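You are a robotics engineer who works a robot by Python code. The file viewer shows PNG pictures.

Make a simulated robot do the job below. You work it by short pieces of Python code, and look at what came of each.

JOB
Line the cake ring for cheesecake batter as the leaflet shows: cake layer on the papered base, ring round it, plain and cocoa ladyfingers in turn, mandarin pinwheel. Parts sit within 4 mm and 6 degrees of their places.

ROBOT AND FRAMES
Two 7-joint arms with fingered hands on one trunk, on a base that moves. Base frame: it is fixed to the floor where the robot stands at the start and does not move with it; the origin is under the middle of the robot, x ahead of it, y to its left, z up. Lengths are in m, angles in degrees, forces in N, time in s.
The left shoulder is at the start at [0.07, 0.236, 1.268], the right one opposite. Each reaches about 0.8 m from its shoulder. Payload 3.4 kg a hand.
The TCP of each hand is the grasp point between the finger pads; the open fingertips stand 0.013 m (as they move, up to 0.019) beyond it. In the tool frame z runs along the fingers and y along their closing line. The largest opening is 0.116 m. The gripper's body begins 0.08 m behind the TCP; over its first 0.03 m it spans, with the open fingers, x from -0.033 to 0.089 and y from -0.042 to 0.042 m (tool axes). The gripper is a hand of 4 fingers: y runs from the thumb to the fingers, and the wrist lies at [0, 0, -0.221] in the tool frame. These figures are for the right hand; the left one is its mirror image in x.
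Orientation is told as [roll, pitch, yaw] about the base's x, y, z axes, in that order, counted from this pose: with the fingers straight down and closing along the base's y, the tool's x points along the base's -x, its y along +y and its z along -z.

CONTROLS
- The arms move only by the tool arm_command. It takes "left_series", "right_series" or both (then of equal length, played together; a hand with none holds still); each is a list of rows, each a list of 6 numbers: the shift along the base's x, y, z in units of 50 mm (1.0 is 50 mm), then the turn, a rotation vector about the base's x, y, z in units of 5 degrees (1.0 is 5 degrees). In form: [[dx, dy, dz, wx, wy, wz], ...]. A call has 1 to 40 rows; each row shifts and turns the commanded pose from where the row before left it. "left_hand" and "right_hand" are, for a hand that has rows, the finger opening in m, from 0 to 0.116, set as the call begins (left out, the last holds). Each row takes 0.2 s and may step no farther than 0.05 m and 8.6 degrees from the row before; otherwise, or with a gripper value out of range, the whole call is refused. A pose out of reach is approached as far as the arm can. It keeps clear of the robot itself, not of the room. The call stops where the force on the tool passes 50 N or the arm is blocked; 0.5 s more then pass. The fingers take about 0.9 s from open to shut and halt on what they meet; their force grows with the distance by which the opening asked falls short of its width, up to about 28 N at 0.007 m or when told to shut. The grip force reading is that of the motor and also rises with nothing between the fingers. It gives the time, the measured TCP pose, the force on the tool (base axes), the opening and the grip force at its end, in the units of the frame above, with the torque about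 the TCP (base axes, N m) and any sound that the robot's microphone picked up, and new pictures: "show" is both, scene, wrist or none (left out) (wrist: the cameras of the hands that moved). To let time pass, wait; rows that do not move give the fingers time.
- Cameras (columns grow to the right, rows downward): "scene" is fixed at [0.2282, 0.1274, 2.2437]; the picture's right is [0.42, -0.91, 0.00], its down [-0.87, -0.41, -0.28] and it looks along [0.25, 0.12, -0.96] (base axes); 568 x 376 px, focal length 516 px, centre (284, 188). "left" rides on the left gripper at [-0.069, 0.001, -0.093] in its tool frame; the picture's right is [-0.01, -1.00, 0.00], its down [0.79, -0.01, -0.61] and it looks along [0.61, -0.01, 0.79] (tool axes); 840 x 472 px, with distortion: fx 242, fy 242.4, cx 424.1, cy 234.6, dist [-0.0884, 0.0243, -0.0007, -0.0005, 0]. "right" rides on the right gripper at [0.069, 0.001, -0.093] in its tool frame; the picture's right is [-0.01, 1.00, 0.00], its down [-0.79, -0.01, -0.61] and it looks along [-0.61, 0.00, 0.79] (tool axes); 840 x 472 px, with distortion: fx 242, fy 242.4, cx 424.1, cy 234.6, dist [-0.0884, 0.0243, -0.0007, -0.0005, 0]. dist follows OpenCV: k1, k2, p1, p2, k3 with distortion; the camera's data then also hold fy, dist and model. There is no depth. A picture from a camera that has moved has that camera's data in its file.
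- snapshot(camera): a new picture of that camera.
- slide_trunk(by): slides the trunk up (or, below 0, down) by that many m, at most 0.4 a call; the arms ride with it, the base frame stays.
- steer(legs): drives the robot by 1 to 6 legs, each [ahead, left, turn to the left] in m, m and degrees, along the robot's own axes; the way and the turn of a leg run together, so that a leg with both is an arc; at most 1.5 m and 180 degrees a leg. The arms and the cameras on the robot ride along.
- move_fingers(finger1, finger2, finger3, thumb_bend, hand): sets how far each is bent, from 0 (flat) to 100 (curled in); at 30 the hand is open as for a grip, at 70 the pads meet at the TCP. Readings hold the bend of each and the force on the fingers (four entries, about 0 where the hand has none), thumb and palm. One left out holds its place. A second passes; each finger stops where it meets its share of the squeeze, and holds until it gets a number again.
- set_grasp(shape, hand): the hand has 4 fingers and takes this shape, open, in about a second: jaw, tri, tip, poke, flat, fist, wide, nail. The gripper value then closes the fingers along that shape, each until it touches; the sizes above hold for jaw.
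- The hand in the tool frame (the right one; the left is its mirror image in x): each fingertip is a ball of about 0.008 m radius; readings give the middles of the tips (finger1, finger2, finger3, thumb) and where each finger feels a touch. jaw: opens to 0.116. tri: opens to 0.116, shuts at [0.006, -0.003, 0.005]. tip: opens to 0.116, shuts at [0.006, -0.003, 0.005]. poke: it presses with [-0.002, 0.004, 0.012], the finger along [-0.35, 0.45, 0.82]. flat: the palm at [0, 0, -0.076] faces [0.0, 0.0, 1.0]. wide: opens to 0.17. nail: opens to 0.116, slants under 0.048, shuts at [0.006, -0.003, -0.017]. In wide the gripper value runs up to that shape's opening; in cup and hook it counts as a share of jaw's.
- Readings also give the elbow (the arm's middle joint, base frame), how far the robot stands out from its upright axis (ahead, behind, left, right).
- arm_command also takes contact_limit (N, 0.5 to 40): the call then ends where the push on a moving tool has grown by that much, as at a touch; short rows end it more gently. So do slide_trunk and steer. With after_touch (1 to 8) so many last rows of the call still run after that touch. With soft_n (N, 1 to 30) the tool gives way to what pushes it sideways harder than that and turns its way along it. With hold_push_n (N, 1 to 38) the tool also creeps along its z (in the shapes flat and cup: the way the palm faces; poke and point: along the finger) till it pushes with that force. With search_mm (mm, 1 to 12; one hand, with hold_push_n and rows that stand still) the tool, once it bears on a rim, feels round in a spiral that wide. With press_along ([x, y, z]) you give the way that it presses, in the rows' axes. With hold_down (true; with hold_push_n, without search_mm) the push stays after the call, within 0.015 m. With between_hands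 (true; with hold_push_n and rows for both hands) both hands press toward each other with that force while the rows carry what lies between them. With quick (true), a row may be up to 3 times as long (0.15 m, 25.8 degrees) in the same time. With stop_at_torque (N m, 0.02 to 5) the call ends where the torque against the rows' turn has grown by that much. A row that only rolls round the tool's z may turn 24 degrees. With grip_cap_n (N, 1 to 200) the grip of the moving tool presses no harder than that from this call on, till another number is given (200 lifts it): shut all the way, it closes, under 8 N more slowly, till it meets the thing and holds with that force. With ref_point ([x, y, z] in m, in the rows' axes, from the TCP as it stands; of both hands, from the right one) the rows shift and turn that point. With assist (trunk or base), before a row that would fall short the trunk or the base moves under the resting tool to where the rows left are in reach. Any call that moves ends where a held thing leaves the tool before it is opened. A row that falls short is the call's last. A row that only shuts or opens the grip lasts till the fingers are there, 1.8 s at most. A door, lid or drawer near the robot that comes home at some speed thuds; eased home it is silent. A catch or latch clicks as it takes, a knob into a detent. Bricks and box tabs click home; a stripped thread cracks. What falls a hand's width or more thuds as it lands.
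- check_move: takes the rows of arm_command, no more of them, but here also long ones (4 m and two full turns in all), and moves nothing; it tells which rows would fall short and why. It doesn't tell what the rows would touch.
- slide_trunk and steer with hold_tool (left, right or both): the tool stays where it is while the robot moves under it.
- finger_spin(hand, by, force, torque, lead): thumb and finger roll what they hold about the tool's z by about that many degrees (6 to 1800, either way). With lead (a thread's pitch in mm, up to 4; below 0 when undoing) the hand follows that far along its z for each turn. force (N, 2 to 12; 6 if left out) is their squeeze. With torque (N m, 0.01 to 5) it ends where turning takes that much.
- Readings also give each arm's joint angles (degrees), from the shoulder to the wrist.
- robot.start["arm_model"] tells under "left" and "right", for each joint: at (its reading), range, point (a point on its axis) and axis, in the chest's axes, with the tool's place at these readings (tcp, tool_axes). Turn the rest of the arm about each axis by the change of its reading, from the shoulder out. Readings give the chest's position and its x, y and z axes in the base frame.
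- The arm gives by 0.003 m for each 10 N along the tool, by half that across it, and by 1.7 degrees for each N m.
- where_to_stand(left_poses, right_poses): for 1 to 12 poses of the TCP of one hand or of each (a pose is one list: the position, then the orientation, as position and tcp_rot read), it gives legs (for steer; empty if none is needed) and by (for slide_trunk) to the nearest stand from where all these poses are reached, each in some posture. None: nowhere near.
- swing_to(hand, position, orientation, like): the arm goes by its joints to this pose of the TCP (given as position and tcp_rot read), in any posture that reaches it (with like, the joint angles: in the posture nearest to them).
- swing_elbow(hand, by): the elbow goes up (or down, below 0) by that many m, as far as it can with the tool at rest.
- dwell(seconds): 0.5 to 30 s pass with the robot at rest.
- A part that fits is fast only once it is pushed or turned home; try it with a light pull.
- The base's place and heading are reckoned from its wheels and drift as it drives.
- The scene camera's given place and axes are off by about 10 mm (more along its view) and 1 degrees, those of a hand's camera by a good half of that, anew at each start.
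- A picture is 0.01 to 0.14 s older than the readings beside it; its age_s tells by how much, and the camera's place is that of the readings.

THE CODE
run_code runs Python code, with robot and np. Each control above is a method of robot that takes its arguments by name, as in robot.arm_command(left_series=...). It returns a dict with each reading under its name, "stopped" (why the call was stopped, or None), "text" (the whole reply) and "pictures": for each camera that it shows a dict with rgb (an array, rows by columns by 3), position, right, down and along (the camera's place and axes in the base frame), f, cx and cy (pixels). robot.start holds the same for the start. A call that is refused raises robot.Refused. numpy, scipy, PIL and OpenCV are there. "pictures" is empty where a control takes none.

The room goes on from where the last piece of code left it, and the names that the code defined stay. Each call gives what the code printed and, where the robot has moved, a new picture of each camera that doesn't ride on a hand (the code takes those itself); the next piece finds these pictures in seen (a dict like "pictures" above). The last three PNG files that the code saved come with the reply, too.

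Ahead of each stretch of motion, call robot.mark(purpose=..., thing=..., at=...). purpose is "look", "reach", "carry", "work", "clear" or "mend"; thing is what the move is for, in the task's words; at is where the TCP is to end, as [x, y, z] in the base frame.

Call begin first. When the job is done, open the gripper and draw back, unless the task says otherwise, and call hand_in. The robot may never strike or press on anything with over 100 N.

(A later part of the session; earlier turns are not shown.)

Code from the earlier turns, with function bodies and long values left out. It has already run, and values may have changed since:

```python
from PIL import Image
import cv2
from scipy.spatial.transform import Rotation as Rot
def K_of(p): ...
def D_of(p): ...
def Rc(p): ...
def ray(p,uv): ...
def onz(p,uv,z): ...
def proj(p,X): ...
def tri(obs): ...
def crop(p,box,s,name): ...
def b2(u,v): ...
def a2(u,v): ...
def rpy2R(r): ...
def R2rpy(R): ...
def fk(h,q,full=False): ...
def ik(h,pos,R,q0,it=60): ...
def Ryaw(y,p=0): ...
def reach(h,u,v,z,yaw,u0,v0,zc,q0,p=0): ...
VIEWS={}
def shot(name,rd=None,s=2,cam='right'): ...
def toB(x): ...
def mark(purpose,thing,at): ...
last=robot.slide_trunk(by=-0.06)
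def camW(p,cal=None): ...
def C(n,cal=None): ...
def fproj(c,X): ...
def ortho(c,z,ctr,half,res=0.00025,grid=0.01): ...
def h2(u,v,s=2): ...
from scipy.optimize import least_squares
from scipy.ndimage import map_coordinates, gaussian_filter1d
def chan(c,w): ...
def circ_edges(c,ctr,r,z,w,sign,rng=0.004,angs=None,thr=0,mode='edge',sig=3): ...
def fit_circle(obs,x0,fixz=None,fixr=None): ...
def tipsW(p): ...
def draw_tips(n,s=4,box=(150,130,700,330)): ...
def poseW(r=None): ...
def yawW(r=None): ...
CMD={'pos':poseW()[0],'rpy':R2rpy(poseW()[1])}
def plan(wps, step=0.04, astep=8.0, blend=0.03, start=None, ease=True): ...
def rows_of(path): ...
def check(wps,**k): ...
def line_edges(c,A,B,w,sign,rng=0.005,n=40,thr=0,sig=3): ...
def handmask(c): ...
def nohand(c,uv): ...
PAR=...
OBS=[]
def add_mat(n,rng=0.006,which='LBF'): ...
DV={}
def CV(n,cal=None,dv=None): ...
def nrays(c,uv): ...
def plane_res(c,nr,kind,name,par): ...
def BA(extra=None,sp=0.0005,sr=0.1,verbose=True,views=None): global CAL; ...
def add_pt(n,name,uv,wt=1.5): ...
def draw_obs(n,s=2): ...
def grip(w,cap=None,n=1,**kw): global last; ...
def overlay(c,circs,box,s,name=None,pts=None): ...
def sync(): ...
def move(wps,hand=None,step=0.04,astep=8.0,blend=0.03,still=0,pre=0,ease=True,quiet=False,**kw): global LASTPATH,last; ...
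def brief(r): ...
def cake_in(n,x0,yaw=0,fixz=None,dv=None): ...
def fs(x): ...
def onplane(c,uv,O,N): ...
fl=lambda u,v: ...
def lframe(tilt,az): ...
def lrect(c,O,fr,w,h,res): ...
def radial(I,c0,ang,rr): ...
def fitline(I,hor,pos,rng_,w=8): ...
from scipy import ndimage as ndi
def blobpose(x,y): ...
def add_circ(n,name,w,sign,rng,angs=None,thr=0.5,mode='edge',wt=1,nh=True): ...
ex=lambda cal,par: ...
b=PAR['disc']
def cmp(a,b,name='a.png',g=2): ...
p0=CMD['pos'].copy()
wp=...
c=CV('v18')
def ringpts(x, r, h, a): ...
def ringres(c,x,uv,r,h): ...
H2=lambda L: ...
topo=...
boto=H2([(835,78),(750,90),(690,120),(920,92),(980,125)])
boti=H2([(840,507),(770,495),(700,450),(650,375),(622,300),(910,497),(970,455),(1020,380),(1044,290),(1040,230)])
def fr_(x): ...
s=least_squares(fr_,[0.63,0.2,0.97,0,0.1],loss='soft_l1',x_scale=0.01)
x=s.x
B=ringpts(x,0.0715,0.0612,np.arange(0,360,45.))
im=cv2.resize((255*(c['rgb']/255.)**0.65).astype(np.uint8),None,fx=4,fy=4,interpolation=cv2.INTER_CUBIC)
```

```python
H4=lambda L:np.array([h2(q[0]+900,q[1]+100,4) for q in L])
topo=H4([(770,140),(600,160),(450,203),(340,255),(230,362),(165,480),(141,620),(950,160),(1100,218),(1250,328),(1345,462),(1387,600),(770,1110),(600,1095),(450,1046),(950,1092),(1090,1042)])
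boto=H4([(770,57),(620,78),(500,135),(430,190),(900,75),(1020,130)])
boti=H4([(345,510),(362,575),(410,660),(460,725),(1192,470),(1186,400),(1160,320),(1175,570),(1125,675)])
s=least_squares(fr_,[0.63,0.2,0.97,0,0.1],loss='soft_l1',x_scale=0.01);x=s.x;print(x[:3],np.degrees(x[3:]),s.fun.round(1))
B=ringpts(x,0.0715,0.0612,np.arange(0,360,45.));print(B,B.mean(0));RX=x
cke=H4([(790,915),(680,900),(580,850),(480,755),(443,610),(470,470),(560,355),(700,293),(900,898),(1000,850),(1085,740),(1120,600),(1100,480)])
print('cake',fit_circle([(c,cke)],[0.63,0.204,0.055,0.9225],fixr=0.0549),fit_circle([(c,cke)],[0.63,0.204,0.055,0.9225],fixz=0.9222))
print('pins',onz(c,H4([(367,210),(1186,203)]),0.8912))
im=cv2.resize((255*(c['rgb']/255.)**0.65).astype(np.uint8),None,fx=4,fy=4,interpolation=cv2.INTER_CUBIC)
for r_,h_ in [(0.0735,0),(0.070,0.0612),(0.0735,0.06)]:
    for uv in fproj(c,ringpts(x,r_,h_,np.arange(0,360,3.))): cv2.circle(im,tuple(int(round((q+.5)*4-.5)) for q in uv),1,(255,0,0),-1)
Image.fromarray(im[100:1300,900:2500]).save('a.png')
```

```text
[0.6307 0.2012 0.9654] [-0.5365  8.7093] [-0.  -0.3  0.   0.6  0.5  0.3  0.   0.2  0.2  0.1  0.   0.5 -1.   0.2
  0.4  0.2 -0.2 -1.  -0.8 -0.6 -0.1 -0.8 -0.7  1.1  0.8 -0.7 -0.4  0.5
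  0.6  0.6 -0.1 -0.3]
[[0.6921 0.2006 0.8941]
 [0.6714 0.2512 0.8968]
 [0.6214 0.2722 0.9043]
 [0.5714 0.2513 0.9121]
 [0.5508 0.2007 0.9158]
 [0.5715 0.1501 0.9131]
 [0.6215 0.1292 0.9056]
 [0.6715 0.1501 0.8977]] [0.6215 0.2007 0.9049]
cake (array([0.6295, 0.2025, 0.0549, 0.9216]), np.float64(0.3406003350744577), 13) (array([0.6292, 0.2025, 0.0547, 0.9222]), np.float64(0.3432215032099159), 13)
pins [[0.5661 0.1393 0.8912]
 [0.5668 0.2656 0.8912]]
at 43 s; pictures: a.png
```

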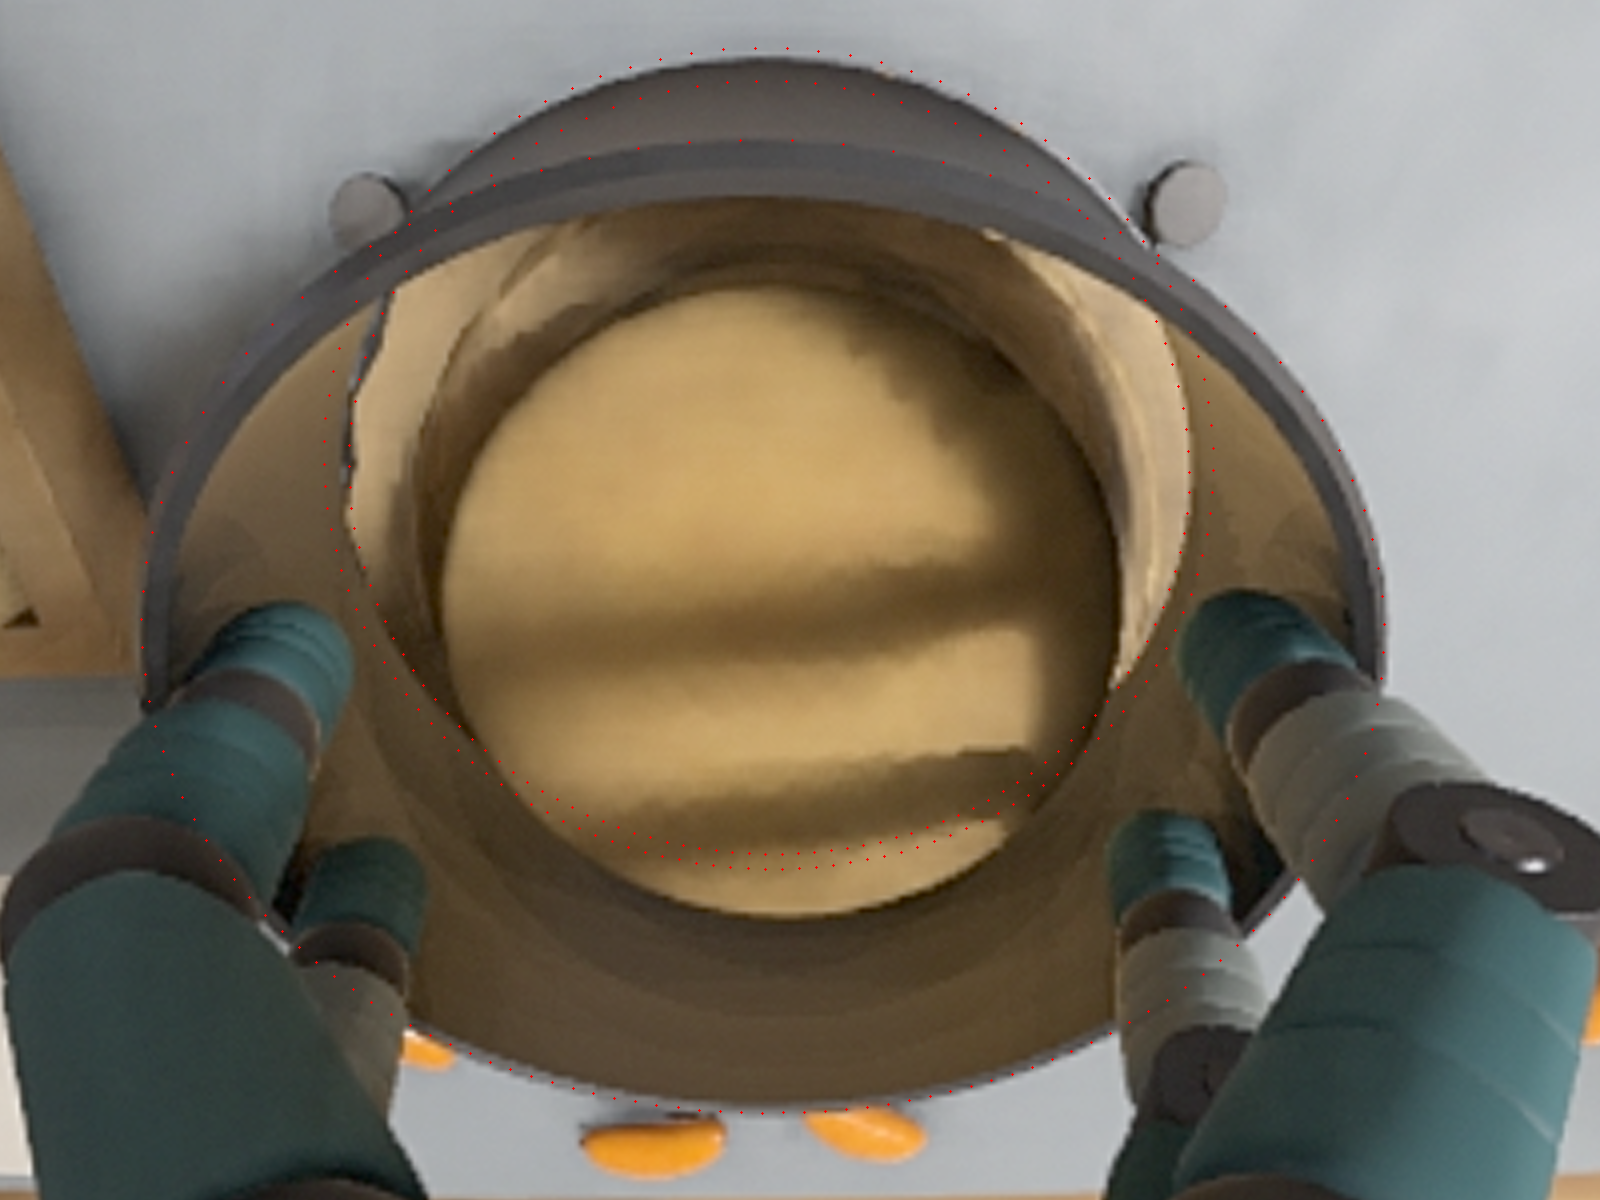

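```python
mark('carry','cake ring',[0.6305,0.206,0.951])
RXh=(RX.copy(),CV('v18'))
move([(CMD['pos']+[-0.0005,0.0014,-0.002],[0.5,-8.7,0])],astep=5,ease=False)
p=shot('v19',s=0);print(last['right_fingertips'])
c=CV('v19')
def carry_pose(x,c_old,c_new):
    Ro,Rn=Rc(c_old),Rc(c_new);D=Rn@Ro.T
    ctr=c_new['position']+D@(x[:3]-c_old['position']);n=D@Rot.from_rotvec([x[3],x[4],0]).apply([0,0,1]);ax=np.cross([0,0,1],n)
    return np.r_[ctr,ax[:2]]
x=carry_pose(RX,RXh[1],c);print(x[:3],np.degrees(x[3:]))
def show_ring(c,x):
    im=cv2.resize((255*(c['rgb']/255.)**0.65).astype(np.uint8),None,fx=4,fy=4,interpolation=cv2.INTER_CUBIC)
    for r_,h_ in [(0.0735,0),(0.070,0.0612)]:
        for uv in fproj(c,ringpts(x,r_,h_,np.arange(0,360,3.))): cv2.circle(im,tuple(int(round((q+.5)*4-.5)) for q in uv),1,(255,0,0),-1)
    Image.fromarray(im[100:1300,900:2500]).save('a.png')
show_ring(c,x)
```

```text
rows 2 err mm [ 0.8 -0.2  2. ]
t 43.8 stop None | pos [0.6314 0.2058 0.962 ] rpy [-0.  -8.5 -0.2] F [-0.2 -0.2 -1.4] T [ 0.03  0.05 -0.01] gap 0.1045 gf 0.1 [22.3, 26.4, 20.0, 0.0, 27.8, 0.0] q [ 78.  65. -83. 131.  75. -86. -23.]
    right_touch: [[0.0234, 0.0636, 0.0051], [-0.023, 0.0627, 0.0051], [-0.0232, -0.0688, 0.0043], [0.0239, -0.0699, 0.0036]]
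[[0.0196, 0.0562, 0.0051], [-0.0194, 0.0558, 0.0052], [-0.0192, -0.0618, 0.005], [0.0185, -0.0628, 0.0039]]
[0.6326 0.2038 0.9633] [-0.3802  0.0572]
at 44 s; pictures: scene, a.png
```

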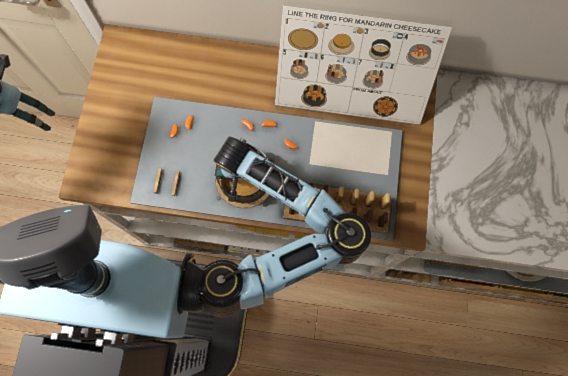

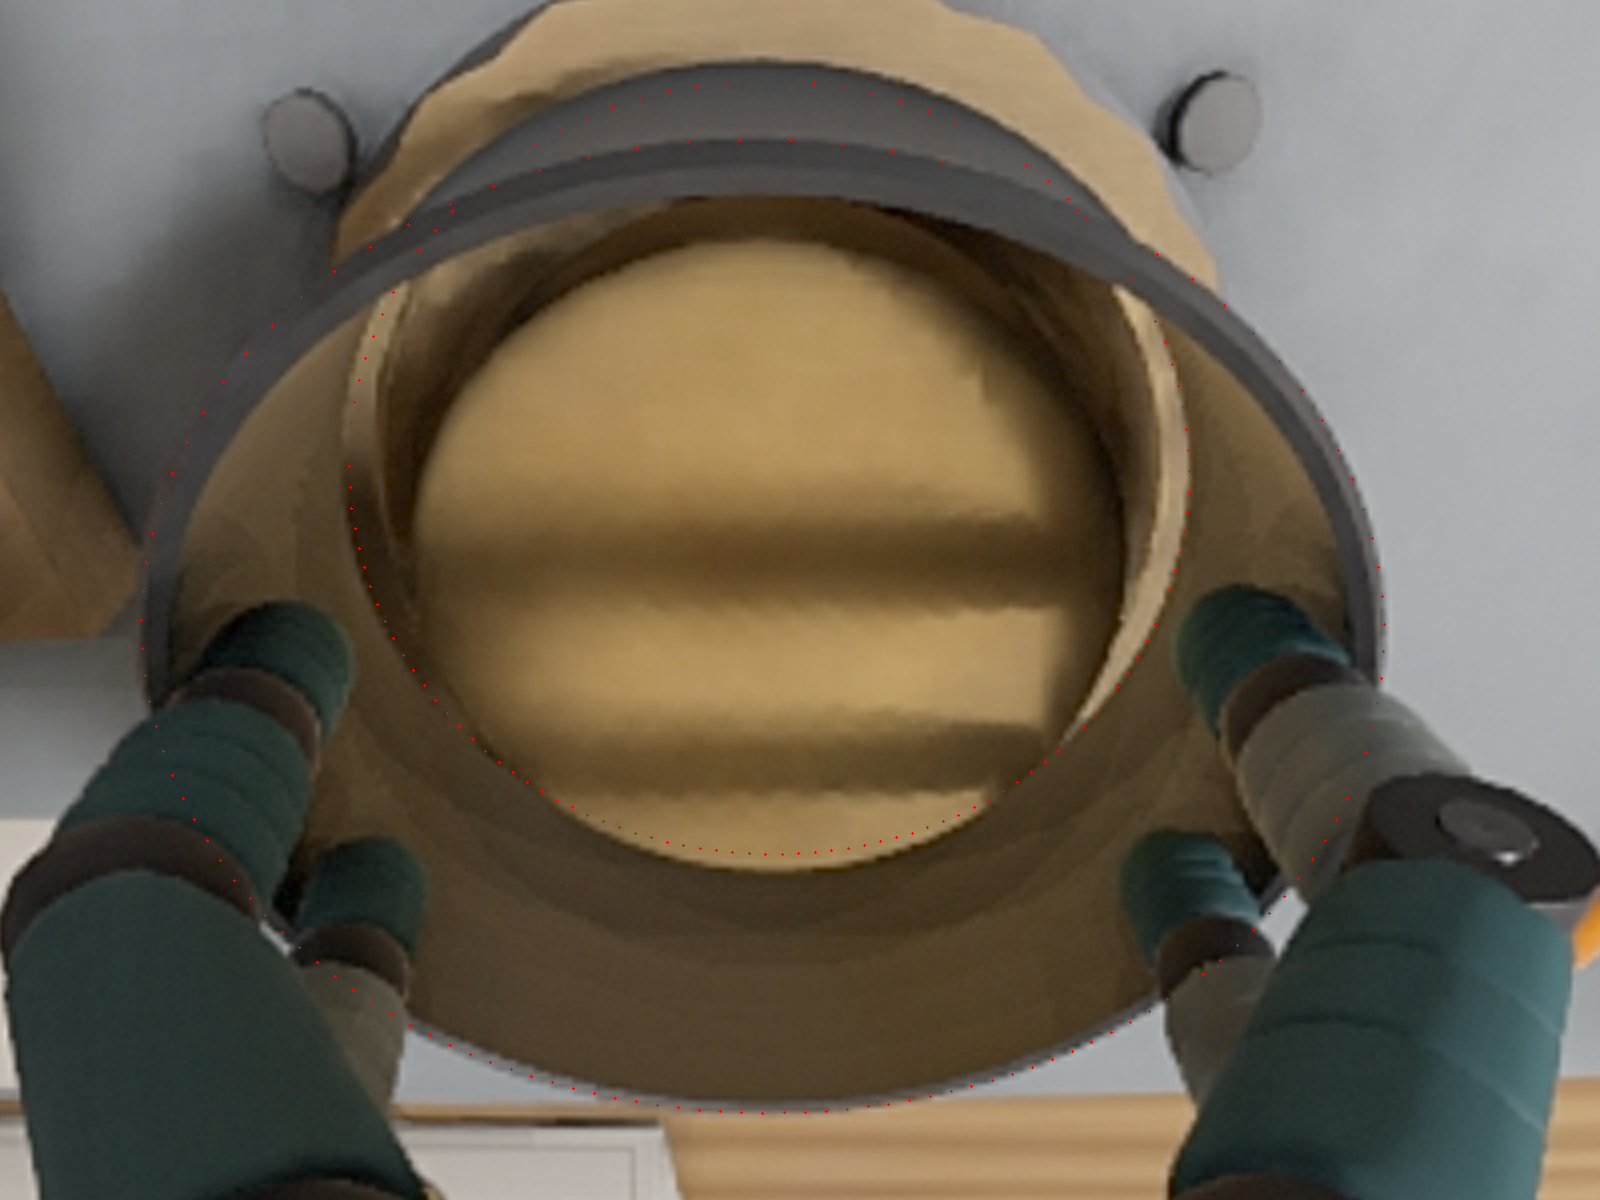

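```python
pn=onz(c,H4([(305,140),(1220,122)]),0.8912);off=pn.mean(0)-(PAR['pinFL']+PAR['pinFR'])/2;print(pn,off)
topo=H4([(770,139),(600,159),(450,203),(340,255),(165,480),(141,620),(950,160),(1100,218),(1250,328),(1345,462),(1387,600),(770,1110),(600,1095),(450,1046),(950,1092),(1090,1042)])
boto=H4([(770,59),(620,82),(500,138),(420,205),(900,77),(1020,131),(1100,200)])
boti=H4([(343,440),(360,340),(352,540),(400,660),(1190,470),(1183,390),(1160,320),(1172,570),(1120,680),(1070,740)])
def fr2(x): return np.r_[ringres(c,x,topo,0.0735,0),ringres(c,x,boto,x[5],0.06),ringres(c,x,boti,0.070,0.0612),(x[5]-0.073)/0.001*0.5]
s=least_squares(fr2,np.r_[x,0.073],loss='soft_l1',x_scale=0.01);x=s.x;print(x[:3],np.degrees(x[3:5]),x[5],s.fun.round(1))
Bc=ringpts(x,0.0715,0.0612,np.arange(0,360,45.)).mean(0);d=PAR['disc'][:2]+off[:2]-Bc[:2];print('bottom centre',Bc,'shift',d)
assert np.abs(d).max()<0.004
p0=CMD['pos']+[d[0],d[1],0];o=CMD['rpy'].copy()
move([(p0+[0,0,-0.002],o),(p0+[0,0,-0.015],o)],step=0.0015,blend=0.001,ease=False,contact_limit=4)
p=shot('v20')
```

```text
[[0.5686 0.1404 0.8912]
 [0.5683 0.2668 0.8912]] [ 0.0011  0.0002 -0.    ]
[0.6324 0.2038 0.964 ] [-0.6434  0.633 ] 0.07198465205353835 [ 0.  -0.2 -0.   0.5 -0.1 -0.6  0.2  0.1 -0.1 -0.3  0.1 -0.7  0.  -0.2
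  0.6  0.1 -0.3 -0.4 -0.1  0.3 -0.   0.2  0.1  0.1  0.5  0.   0.5  0.
  0.2  0.2 -0.5 -0.1  0.5 -0.5]
bottom centre [0.6317 0.2031 0.9028] shift [0.0002 0.0007]
rows 11 err mm [ 1.  -0.9  4.3]
t 46.6 stop stopped in row 11 (right hand): the force on the tool changed by as much as was asked; the commanded pose now  | pos [0.6318 0.2058 0.9493] rpy [-0.  -8.6 -0.3] F [-0.4 -1.3 -0.9] T [-0.06  0.01  0.04] gap 0.1059 gf 0.1 [4.9, 5.1, 4.0, 0.0, 4.8, 0.0] q [ 76.  64. -84. 131.  73. -85. -23.]
    right_touch: [[0.0234, 0.0661, 0.005], [-0.023, 0.0654, 0.0048], [-0.0231, -0.0662, 0.0055], [0.0229, -0.0672, 0.0033]]
at 47 s; pictures: scene, v20.png
```

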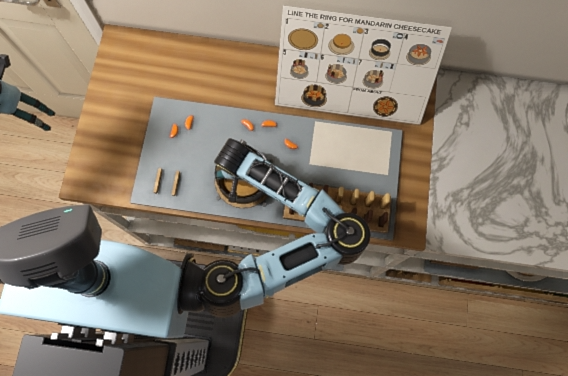

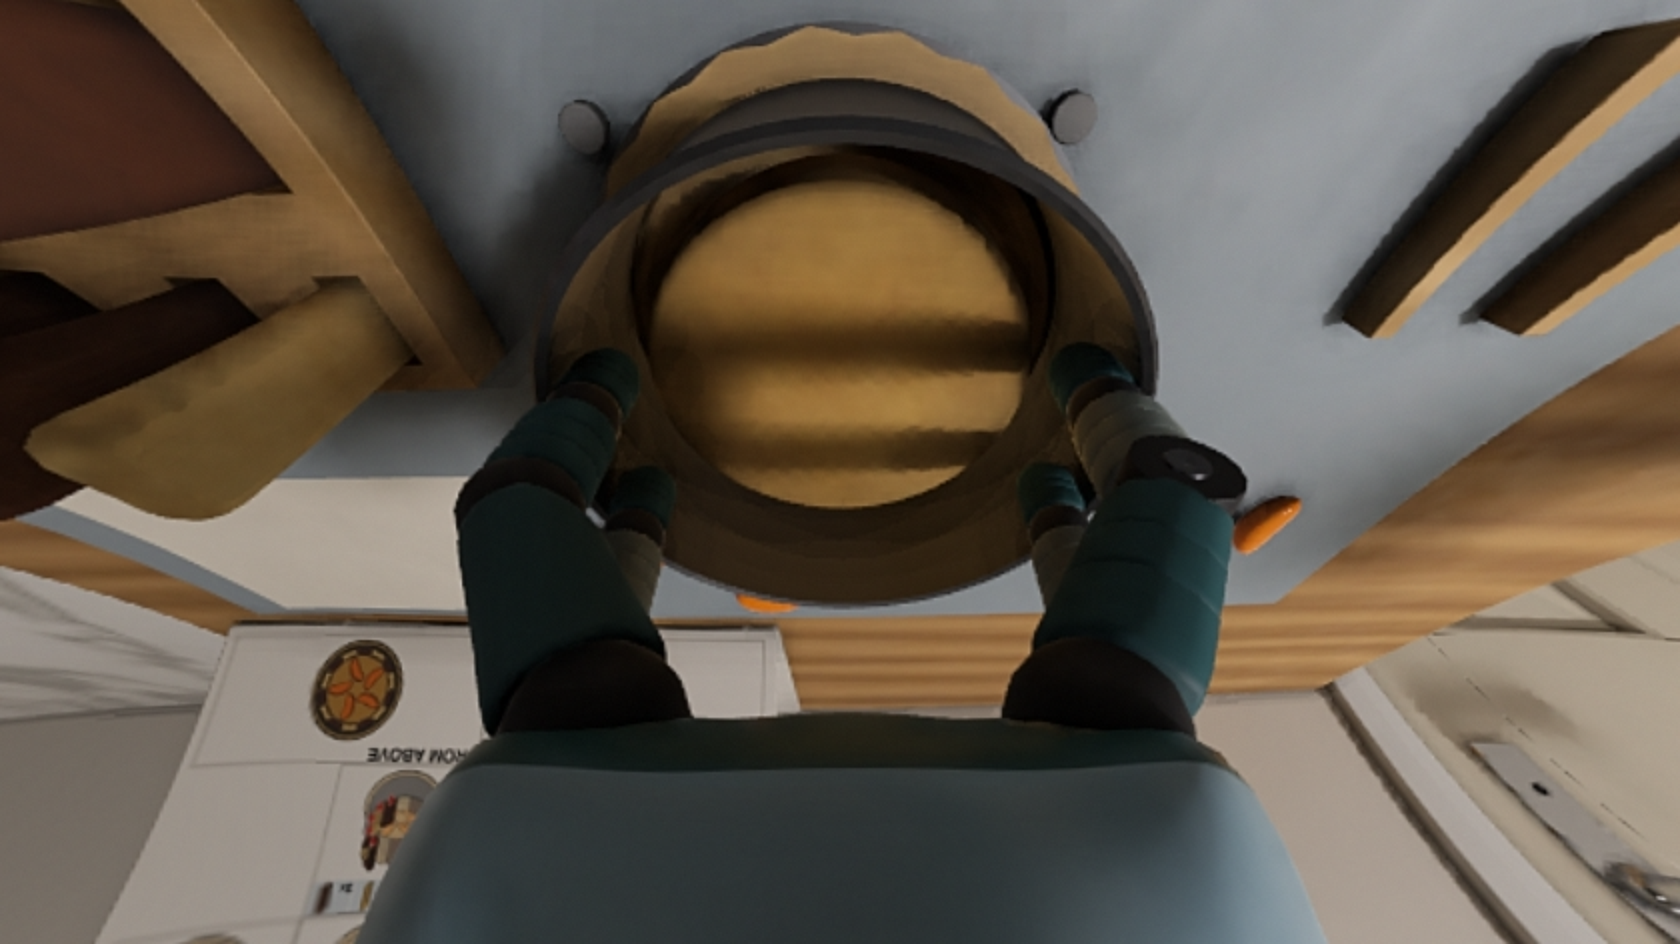

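```python
def add_pins(n,which=('pinFR','pinFL','pinBL','pinBR')):
    # pin top: grey disc; centre from its edge
    c=CV(n);out=[]
    for k in which:
        x=PAR[k];uv0=fproj(c,x)
        if not(15<uv0[0]<825 and 12<uv0[1]<345): continue
        out.append((k,uv0))
    return out
c=CV('v20')
pn=onz(c,H2([(581,125),(1074,115)]),0.8912);off=pn.mean(0)-(PAR['pinFL']+PAR['pinFR'])/2;print(pn,off)
topo=H2([(845,116),(845,605),(1158,350),(535,360)])
rt=np.array([0.632,0.206,0.0735,0.9525])
uv=np.r_[circ_edges(c,rt[:2],rt[2],rt[3],[1,1,1],1,0.004,np.r_[np.arange(-30,30,3),np.arange(105,140,3),np.arange(215,250,3)],thr=0.6)]
print('top',fit_circle([(c,uv)],rt,fixr=0.0735))
rb=np.array([0.632,0.206,0.072,0.892]);uvb=circ_edges(c,rb[:2],rb[2],rb[3],[1,0,-1],1,0.004,np.arange(135,225,3),thr=0.5)
print('bottom',fit_circle([(c,uvb)],rb,fixz=0.892),fit_circle([(c,uvb)],rb,fixz=0.892,fixr=0.072),'base',PAR['disc'][:2]+off[:2])
overlay(c,[],(240,0,610,320),4,'a.png',np.r_[uv,uvb]);
```

```text
[[0.5673 0.1392 0.8912]
 [0.5671 0.2659 0.8912]] [-0.0002 -0.0009 -0.    ]
top (array([0.6317, 0.2065, 0.0735, 0.952 ]), np.float64(0.31218449023400624), 42)
bottom (array([0.6358, 0.2059, 0.0764, 0.892 ]), np.float64(0.050518890874255706), 30) (array([0.631, 0.206, 0.072, 0.892]), np.float64(0.3032335505313774), 30) base [0.6306 0.2028]
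at 47 s; pictures: a.png
```

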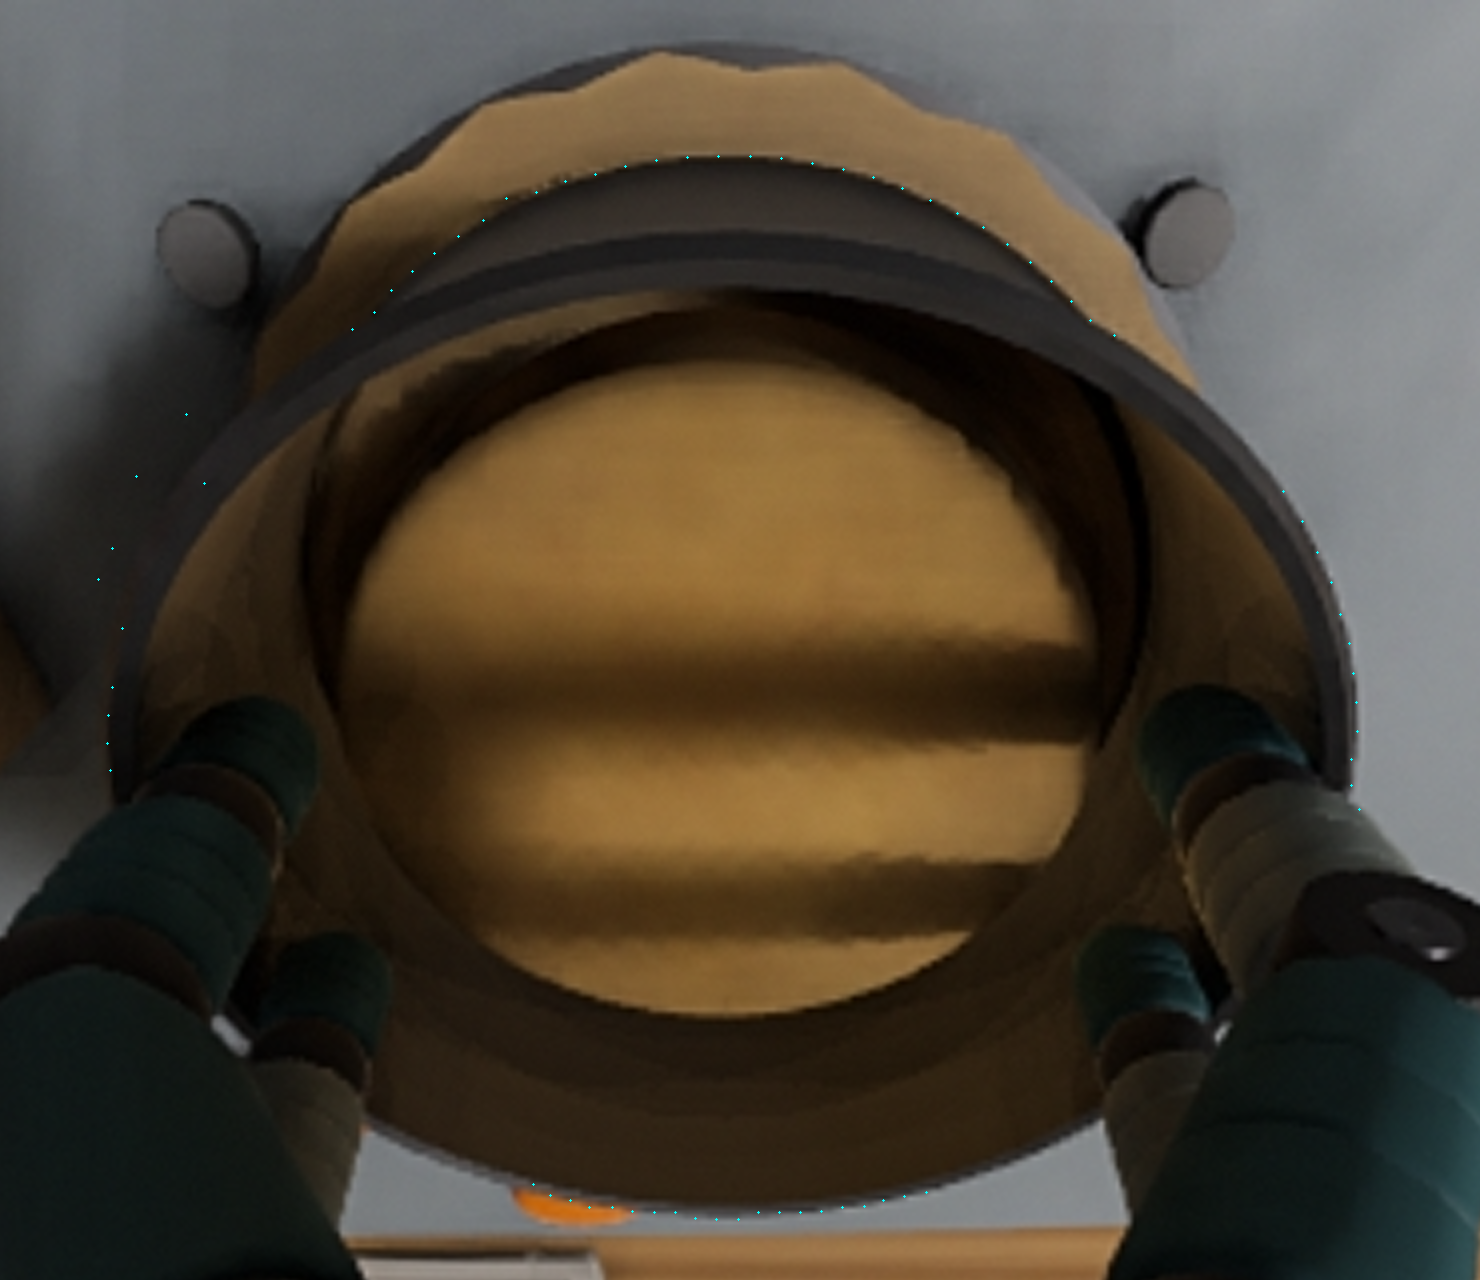

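```python
def paper_fit(n,angs,z=0.8911,x0=(0.631,0.204),dv=None):
    c=CV(n,dv=dv);uv=circ_edges(c,x0,0.0806,z,[1,0,-1],-1,0.005,angs,thr=0.3);X=onz(c,uv,z)[:,:2]
    def f(x):
        d=X-x[:2];a=np.degrees(np.arctan2(d[:,0],-d[:,1]));ph=((a-x[2]+7.5)%15-7.5)/7.5
        return (np.linalg.norm(d,axis=1)-(0.0806+0.0008*(1-2*np.abs(ph))))*1000
    s=least_squares(f,[x0[0],x0[1],3.7],loss='soft_l1',f_scale=0.2,x_scale=[.001,.001,1]);return s.x,np.median(np.abs(s.fun))
print('v20 paper',paper_fit('v20',np.arange(125,235,1.)))
print('v7 paper',paper_fit('v7',np.arange(125,235,1.)),'v9',paper_fit('v9',np.arange(125,235,1.)),paper_fit('v9',np.arange(60,300,1.)))
ck=np.array([0.6305,0.2035,0.0549,0.9222])
uv=np.r_[circ_edges(c,ck[:2],ck[2],ck[3],[1,0,-1],-1,0.004,np.arange(-40,50,3),thr=0.4),circ_edges(c,ck[:2],ck[2],ck[3],[1,1,0],-1,0.003,np.arange(170,250,3),thr=0.3)]
print('cake',fit_circle([(c,uv)],ck,fixr=0.0549),fit_circle([(c,uv)],ck,fixr=0.0549,fixz=0.9222))
im,tp=ortho(c,0.8911,(0.631,0.204),0.1,0.0002);Image.fromarray((255*(im/255.)**0.6).astype(np.uint8)).save('a.png')
```

```text
v20 paper (array([0.6308, 0.2049, 4.05  ]), np.float64(0.10153751159307223))
v7 paper (array([0.631 , 0.2032, 3.8904]), np.float64(0.09847399455788913)) v9 (array([0.6309, 0.2032, 3.8501]), np.float64(0.08774009700160401)) (array([0.6309, 0.2032, 3.8405]), np.float64(0.10113541958645111))
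cake (array([0.6299, 0.2051, 0.0549, 0.9218]), np.float64(0.17859606839450148), 57) (array([0.6296, 0.2054, 0.0549, 0.9222]), np.float64(0.16261528814818377), 57)
at 47 s; pictures: a.png
```

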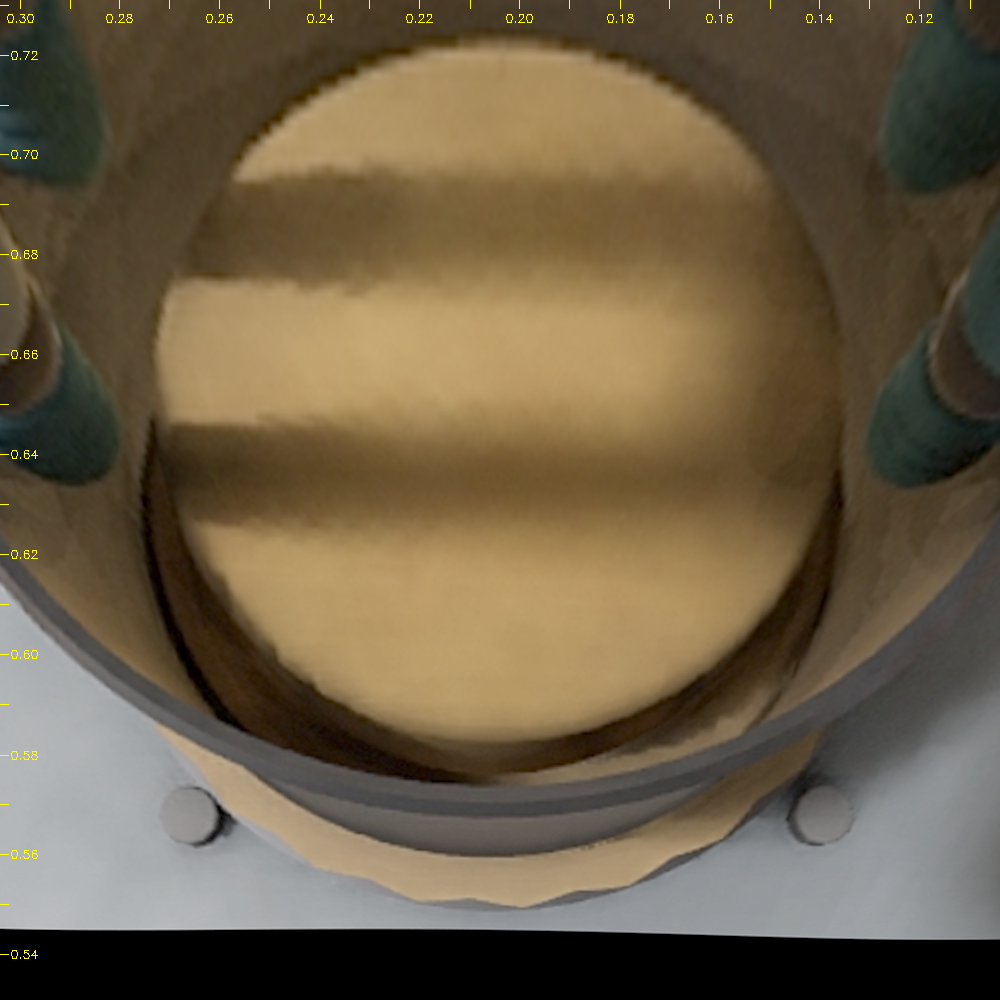

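```python
o=CMD['rpy'].copy()
move([(CMD['pos']+[-0.0011,-0.0011,0],o)],ease=False)
p=shot('v21',s=0);c=CV('v21')
print('paper',paper_fit('v21',np.arange(125,235,1.)))
uvb=circ_edges(c,rb[:2],rb[2],rb[3],[1,0,-1],1,0.004,np.arange(140,220,3),thr=0.5);print('ring bottom',fit_circle([(c,uvb)],rb,fixz=0.892,fixr=0.072))
mark('clear','cake ring',[0.631,0.204,1.0])
p0=CMD['pos'].copy()
move([([p0[0],p0[1],1.0],[0,0,0])],hand=0.07,pre=2,step=0.03)
p=shot('v22')
```

```text
rows 1 err mm [ 1.9 -0.6  0.2]
t 47.5 stop None | pos [0.6315 0.205  0.9495] rpy [-0.  -8.6 -0.3] F [ 0.2 -0.2 -1.5] T [-0.02 -0.03  0.01] gap 0.1068 gf 0.1 [7.3, 8.4, 7.1, 0.0, 8.8, 0.1] q [ 76.  65. -84. 131.  73. -85. -23.]
    right_touch: [[0.0224, 0.0658, 0.0051], [-0.0232, 0.066, 0.0053], [-0.0228, -0.0659, 0.0053], [0.0226, -0.067, 0.0055]]
paper (array([0.6319, 0.2052, 4.0819]), np.float64(0.1080521237711296))
ring bottom (array([0.6315, 0.2061, 0.072 , 0.892 ]), np.float64(0.3102633860050802), 27)
rows 5 err mm [1.6 1.1 0.8]
t 49.1 stop None | pos [0.6313 0.2067 1.0008] rpy [-0.3 -0.  -0.2] F [-0.  -1.1  0.5] T [0.01 0.05 0.  ] gap 0.0697 gf 0.0 [0.0, 0.1, 0.0, 0.0, 0.1, 0.1] q [ 81.  60. -79. 124.  88. -96. -27.]
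at 49 s; pictures: scene, v22.png
```

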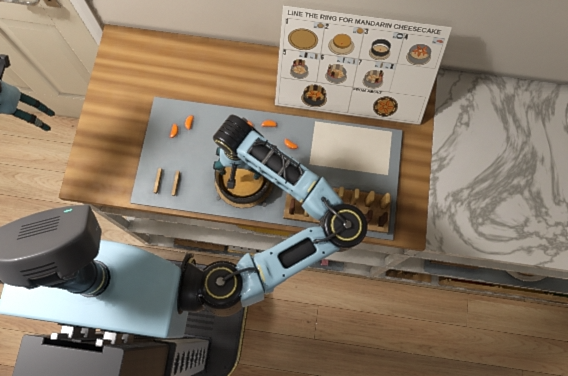

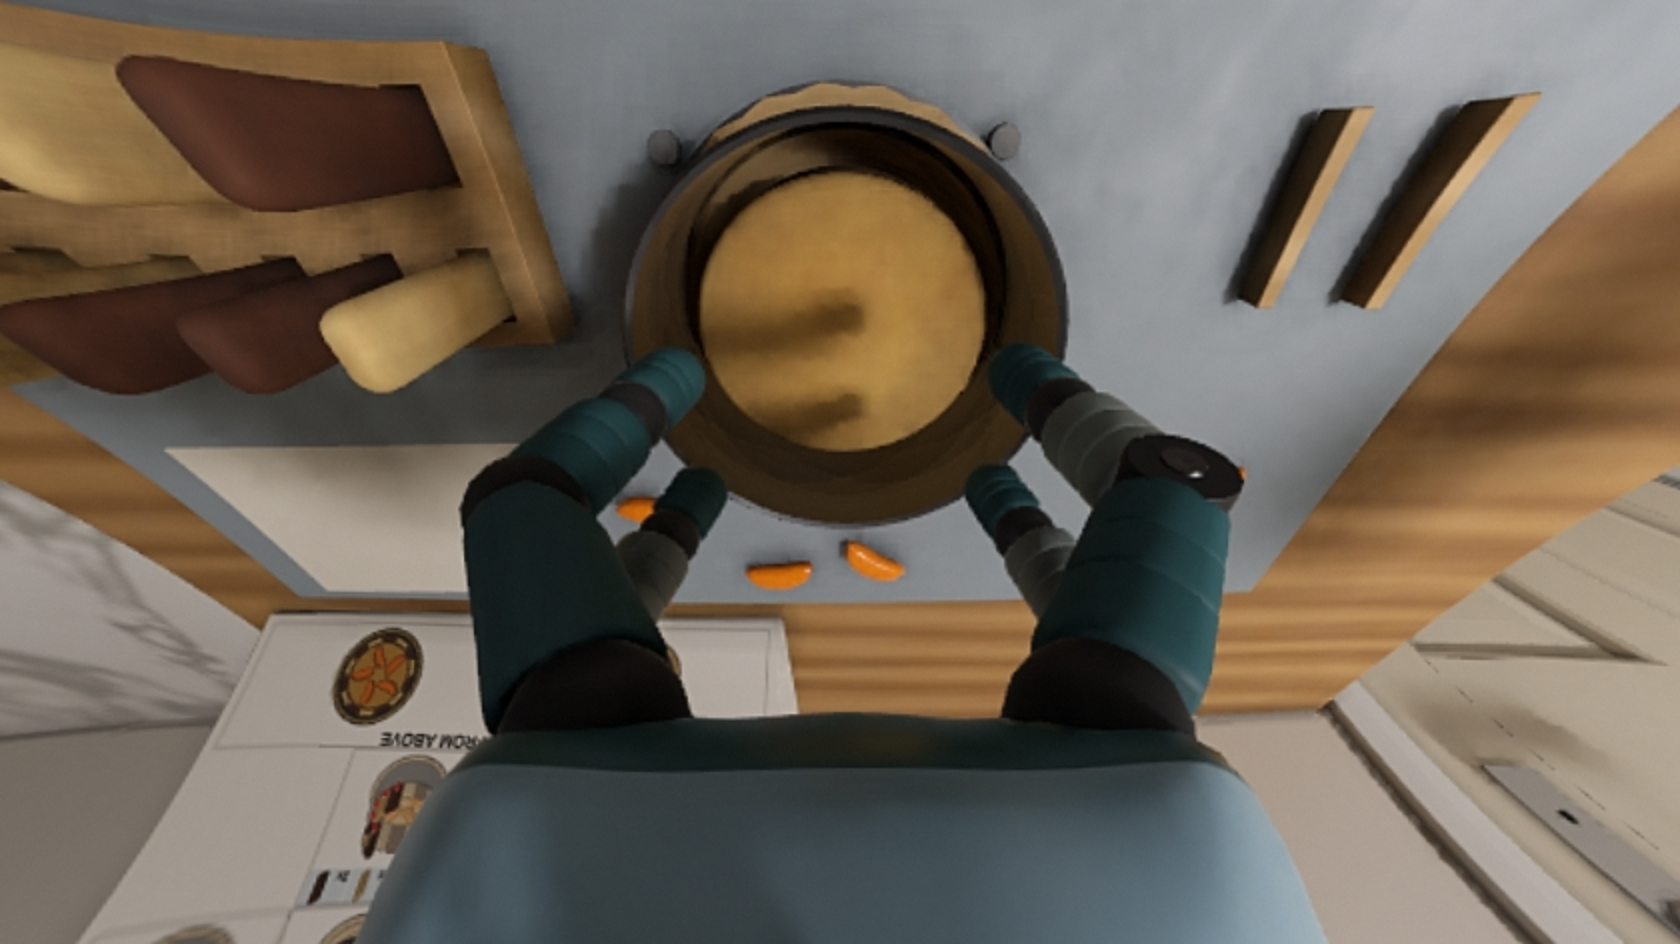

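```python
for k in ['ringT','ringB','cake2']: OBS[:]=[o for o in OBS if o[2]!='cake2']
def find_pin(c,k,rng=0.003):
    x=PAR[k].copy();I=np.log(chan(c,[1,1,1])+20);a=np.radians(np.arange(0,360,15));best=None
    uv0=fproj(c,x)
    if ((x-c['position'])@c['along'])<0.03 or not(12<uv0[0]<828 and 10<uv0[1]<350): return None
    g=np.arange(-rng,rng+1e-9,0.0002);du,dv=np.meshgrid(g,g,indexing='ij');Cn=np.stack([x[0]+du,x[1]+dv,np.full(du.shape,x[2])],-1)[:,:,None,:]
    e=np.c_[np.cos(a),np.sin(a),0*a];ui=fproj(c,Cn+e*0.0051);uo=fproj(c,Cn+e*0.0064)
    S=lambda u:map_coordinates(I,[u[...,1],u[...,0]],order=1)
    Di=S(ui);sc_=np.clip(Di-S(uo),-0.1,0.25).mean(-1)-0.5*Di.std(-1)
    i,j=np.unravel_index(np.argmax(ndi.gaussian_filter(sc_,0.7)),sc_.shape)
    return fproj(c,Cn[i,j,0]),sc_[i,j],(g[i],g[j])
def fit_view(n,mat='LBFR',pins=('pinFR','pinFL','pinBL','pinBR'),verbose=True,extra_pts=()):
    DV[n]=np.zeros(6);c=CV(n);add_mat(n,0.004,mat);pl=[]
    for k in pins:
        r=find_pin(c,k)
        if r is not None and r[1]>0.03 and max(abs(r[2][0]),abs(r[2][1]))<0.0029: add_pt(n,k,r[0]);pl.append((k,round(r[1],2),np.round(np.array(r[2])*1000,1).tolist()))
    obs=[o for o in OBS if o[0]==n and (o[1]=='line' or o[2].startswith('pin'))];pre=[]
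    for _,kind,name,uv,wt in obs:
        nr=nrays(c,uv)
        if kind=='pt': pre.append((nr,None));continue
        r0=plane_res(c,nr,kind,name,PAR);gx=plane_res(c,nrays(c,uv+[.5,0]),kind,name,PAR)-r0;gy=plane_res(c,nrays(c,uv+[0,.5]),kind,name,PAR)-r0;pre.append((nr,2*np.hypot(gx,gy)))
    def f(dv):
        cc=CV(n,dv=dv);res=[dv/np.r_[[np.radians(0.08)]*3,[0.0006]*3]]
        for (_,kind,name,uv,wt),(nr,s_) in zip(obs,pre):
            r=(fproj(cc,PAR[name])-uv).ravel() if kind=='pt' else plane_res(cc,nr,kind,name,PAR)/s_
            res.append(wt*r if kind=='pt' else wt*np.sign(r)*np.sqrt(2*np.log1p((r/0.7)**2/2)))
        return np.concatenate(res)
    s=least_squares(f,np.zeros(6),x_scale=0.001);DV[n]=s.x
    if verbose: print(n,'view shift deg',np.degrees(s.x[:3]).round(2),'mm',(s.x[3:]*1000).round(1),pl,[(o[2],len(o[3])) for o in obs if o[1]=='line'])
    return CV(n)
c=fit_view('v22',pins=('pinFR','pinFL'))
rt=np.array([0.631,0.205,0.0735,0.9525]);uv=nohand(c,circ_edges(c,rt[:2],rt[2],rt[3],[1,1,1],1,0.004,np.arange(0,360,3),thr=0.6));uv=circ_edges(c,rt[:2],rt[2],rt[3],[1,1,1],1,0.003,np.r_[np.arange(-35,35,3),np.arange(85,275,3)],thr=0.6)
print('ring',fit_circle([(c,uv)],rt,fixr=0.0735))
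ck=np.array([0.6305,0.2045,0.0549,0.9222]);uvc=circ_edges(c,ck[:2],ck[2],ck[3],[1,0,-1],-1,0.003,np.arange(0,360,3),thr=0.4)
print('cake',fit_circle([(c,uvc)],ck,fixr=0.0549),fit_circle([(c,uvc)],ck,fixz=0.9222))
print('paper',paper_fit('v22',np.arange(145,215,1.)))
tiles=[]
for n,(u,v) in [('v12',(1308,428)),('v12',(1393,525)),('v12',(1543,502)),('v15',(1343,417)),('v3',(1115,435)),('v2',(903,414)),('v2',(847,454)),('v7',(1345,627)),('v7',(888,697)),('v11',(1215,360)),('v22',(780,575)),('v22',(875,561))]:
    u//=2;v//=2;tiles.append(cv2.resize(VIEWS[n]['rgb'][v-28:v+28,u-35:u+35],None,fx=6,fy=6,interpolation=cv2.INTER_CUBIC))
Image.fromarray(np.vstack([np.hstack(tiles[i:i+4]) for i in (0,4,8)])).save('a.png')
```

```text
v22 view shift deg [ 0.09 -0.    0.02] mm [ 0.   0.3 -0.6] [] [('matL', 34), ('matB', 22), ('matR', 22)]
ring (array([0.6298, 0.206 , 0.0735, 0.9529]), np.float64(0.2834517869863967), 83)
cake (array([0.6296, 0.2052, 0.0549, 0.922 ]), np.float64(0.1383723466821321), 120) (array([0.6295, 0.2052, 0.0548, 0.9222]), np.float64(0.13662264014408995), 120)
paper (array([0.6301, 0.2052, 4.1127]), np.float64(0.06552848197018124))
at 49 s; pictures: a.png
```

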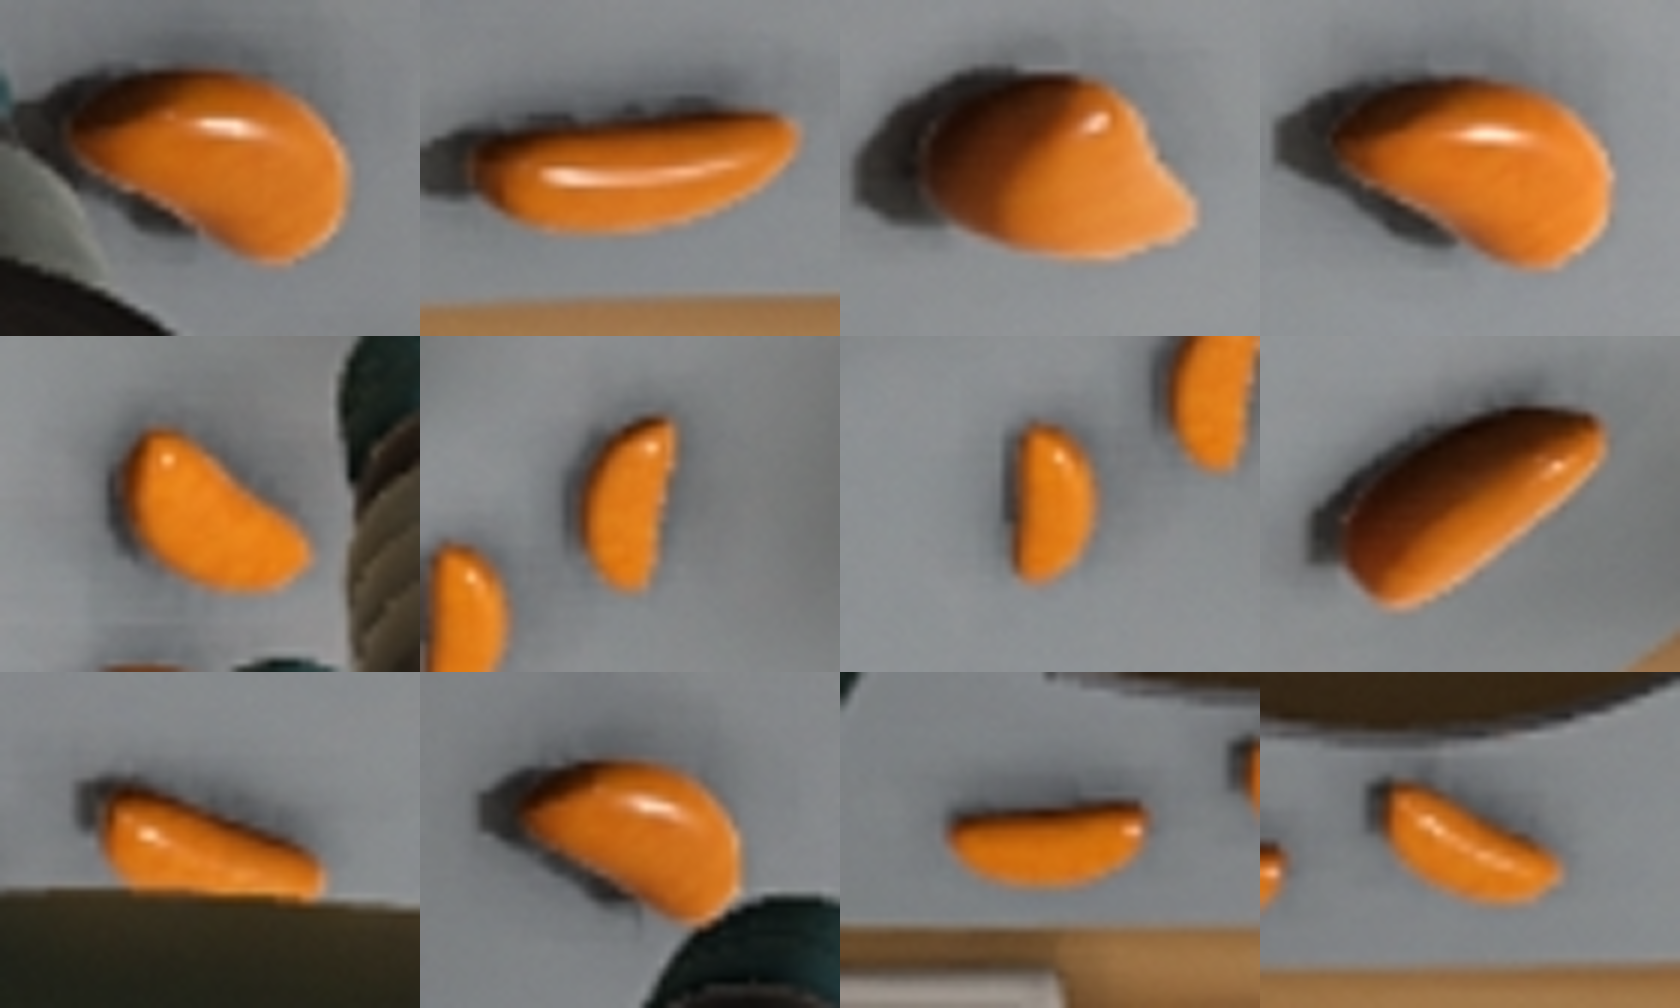

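```python
from skimage import measure as skm
```

```text
Traceback (most recent call last):
  File "code44", line 2, in <module>
    from skimage import measure as skm
ModuleNotFoundError: No module named 'skimage'
at 49 s; pictures: none, as the robot has not moved
```

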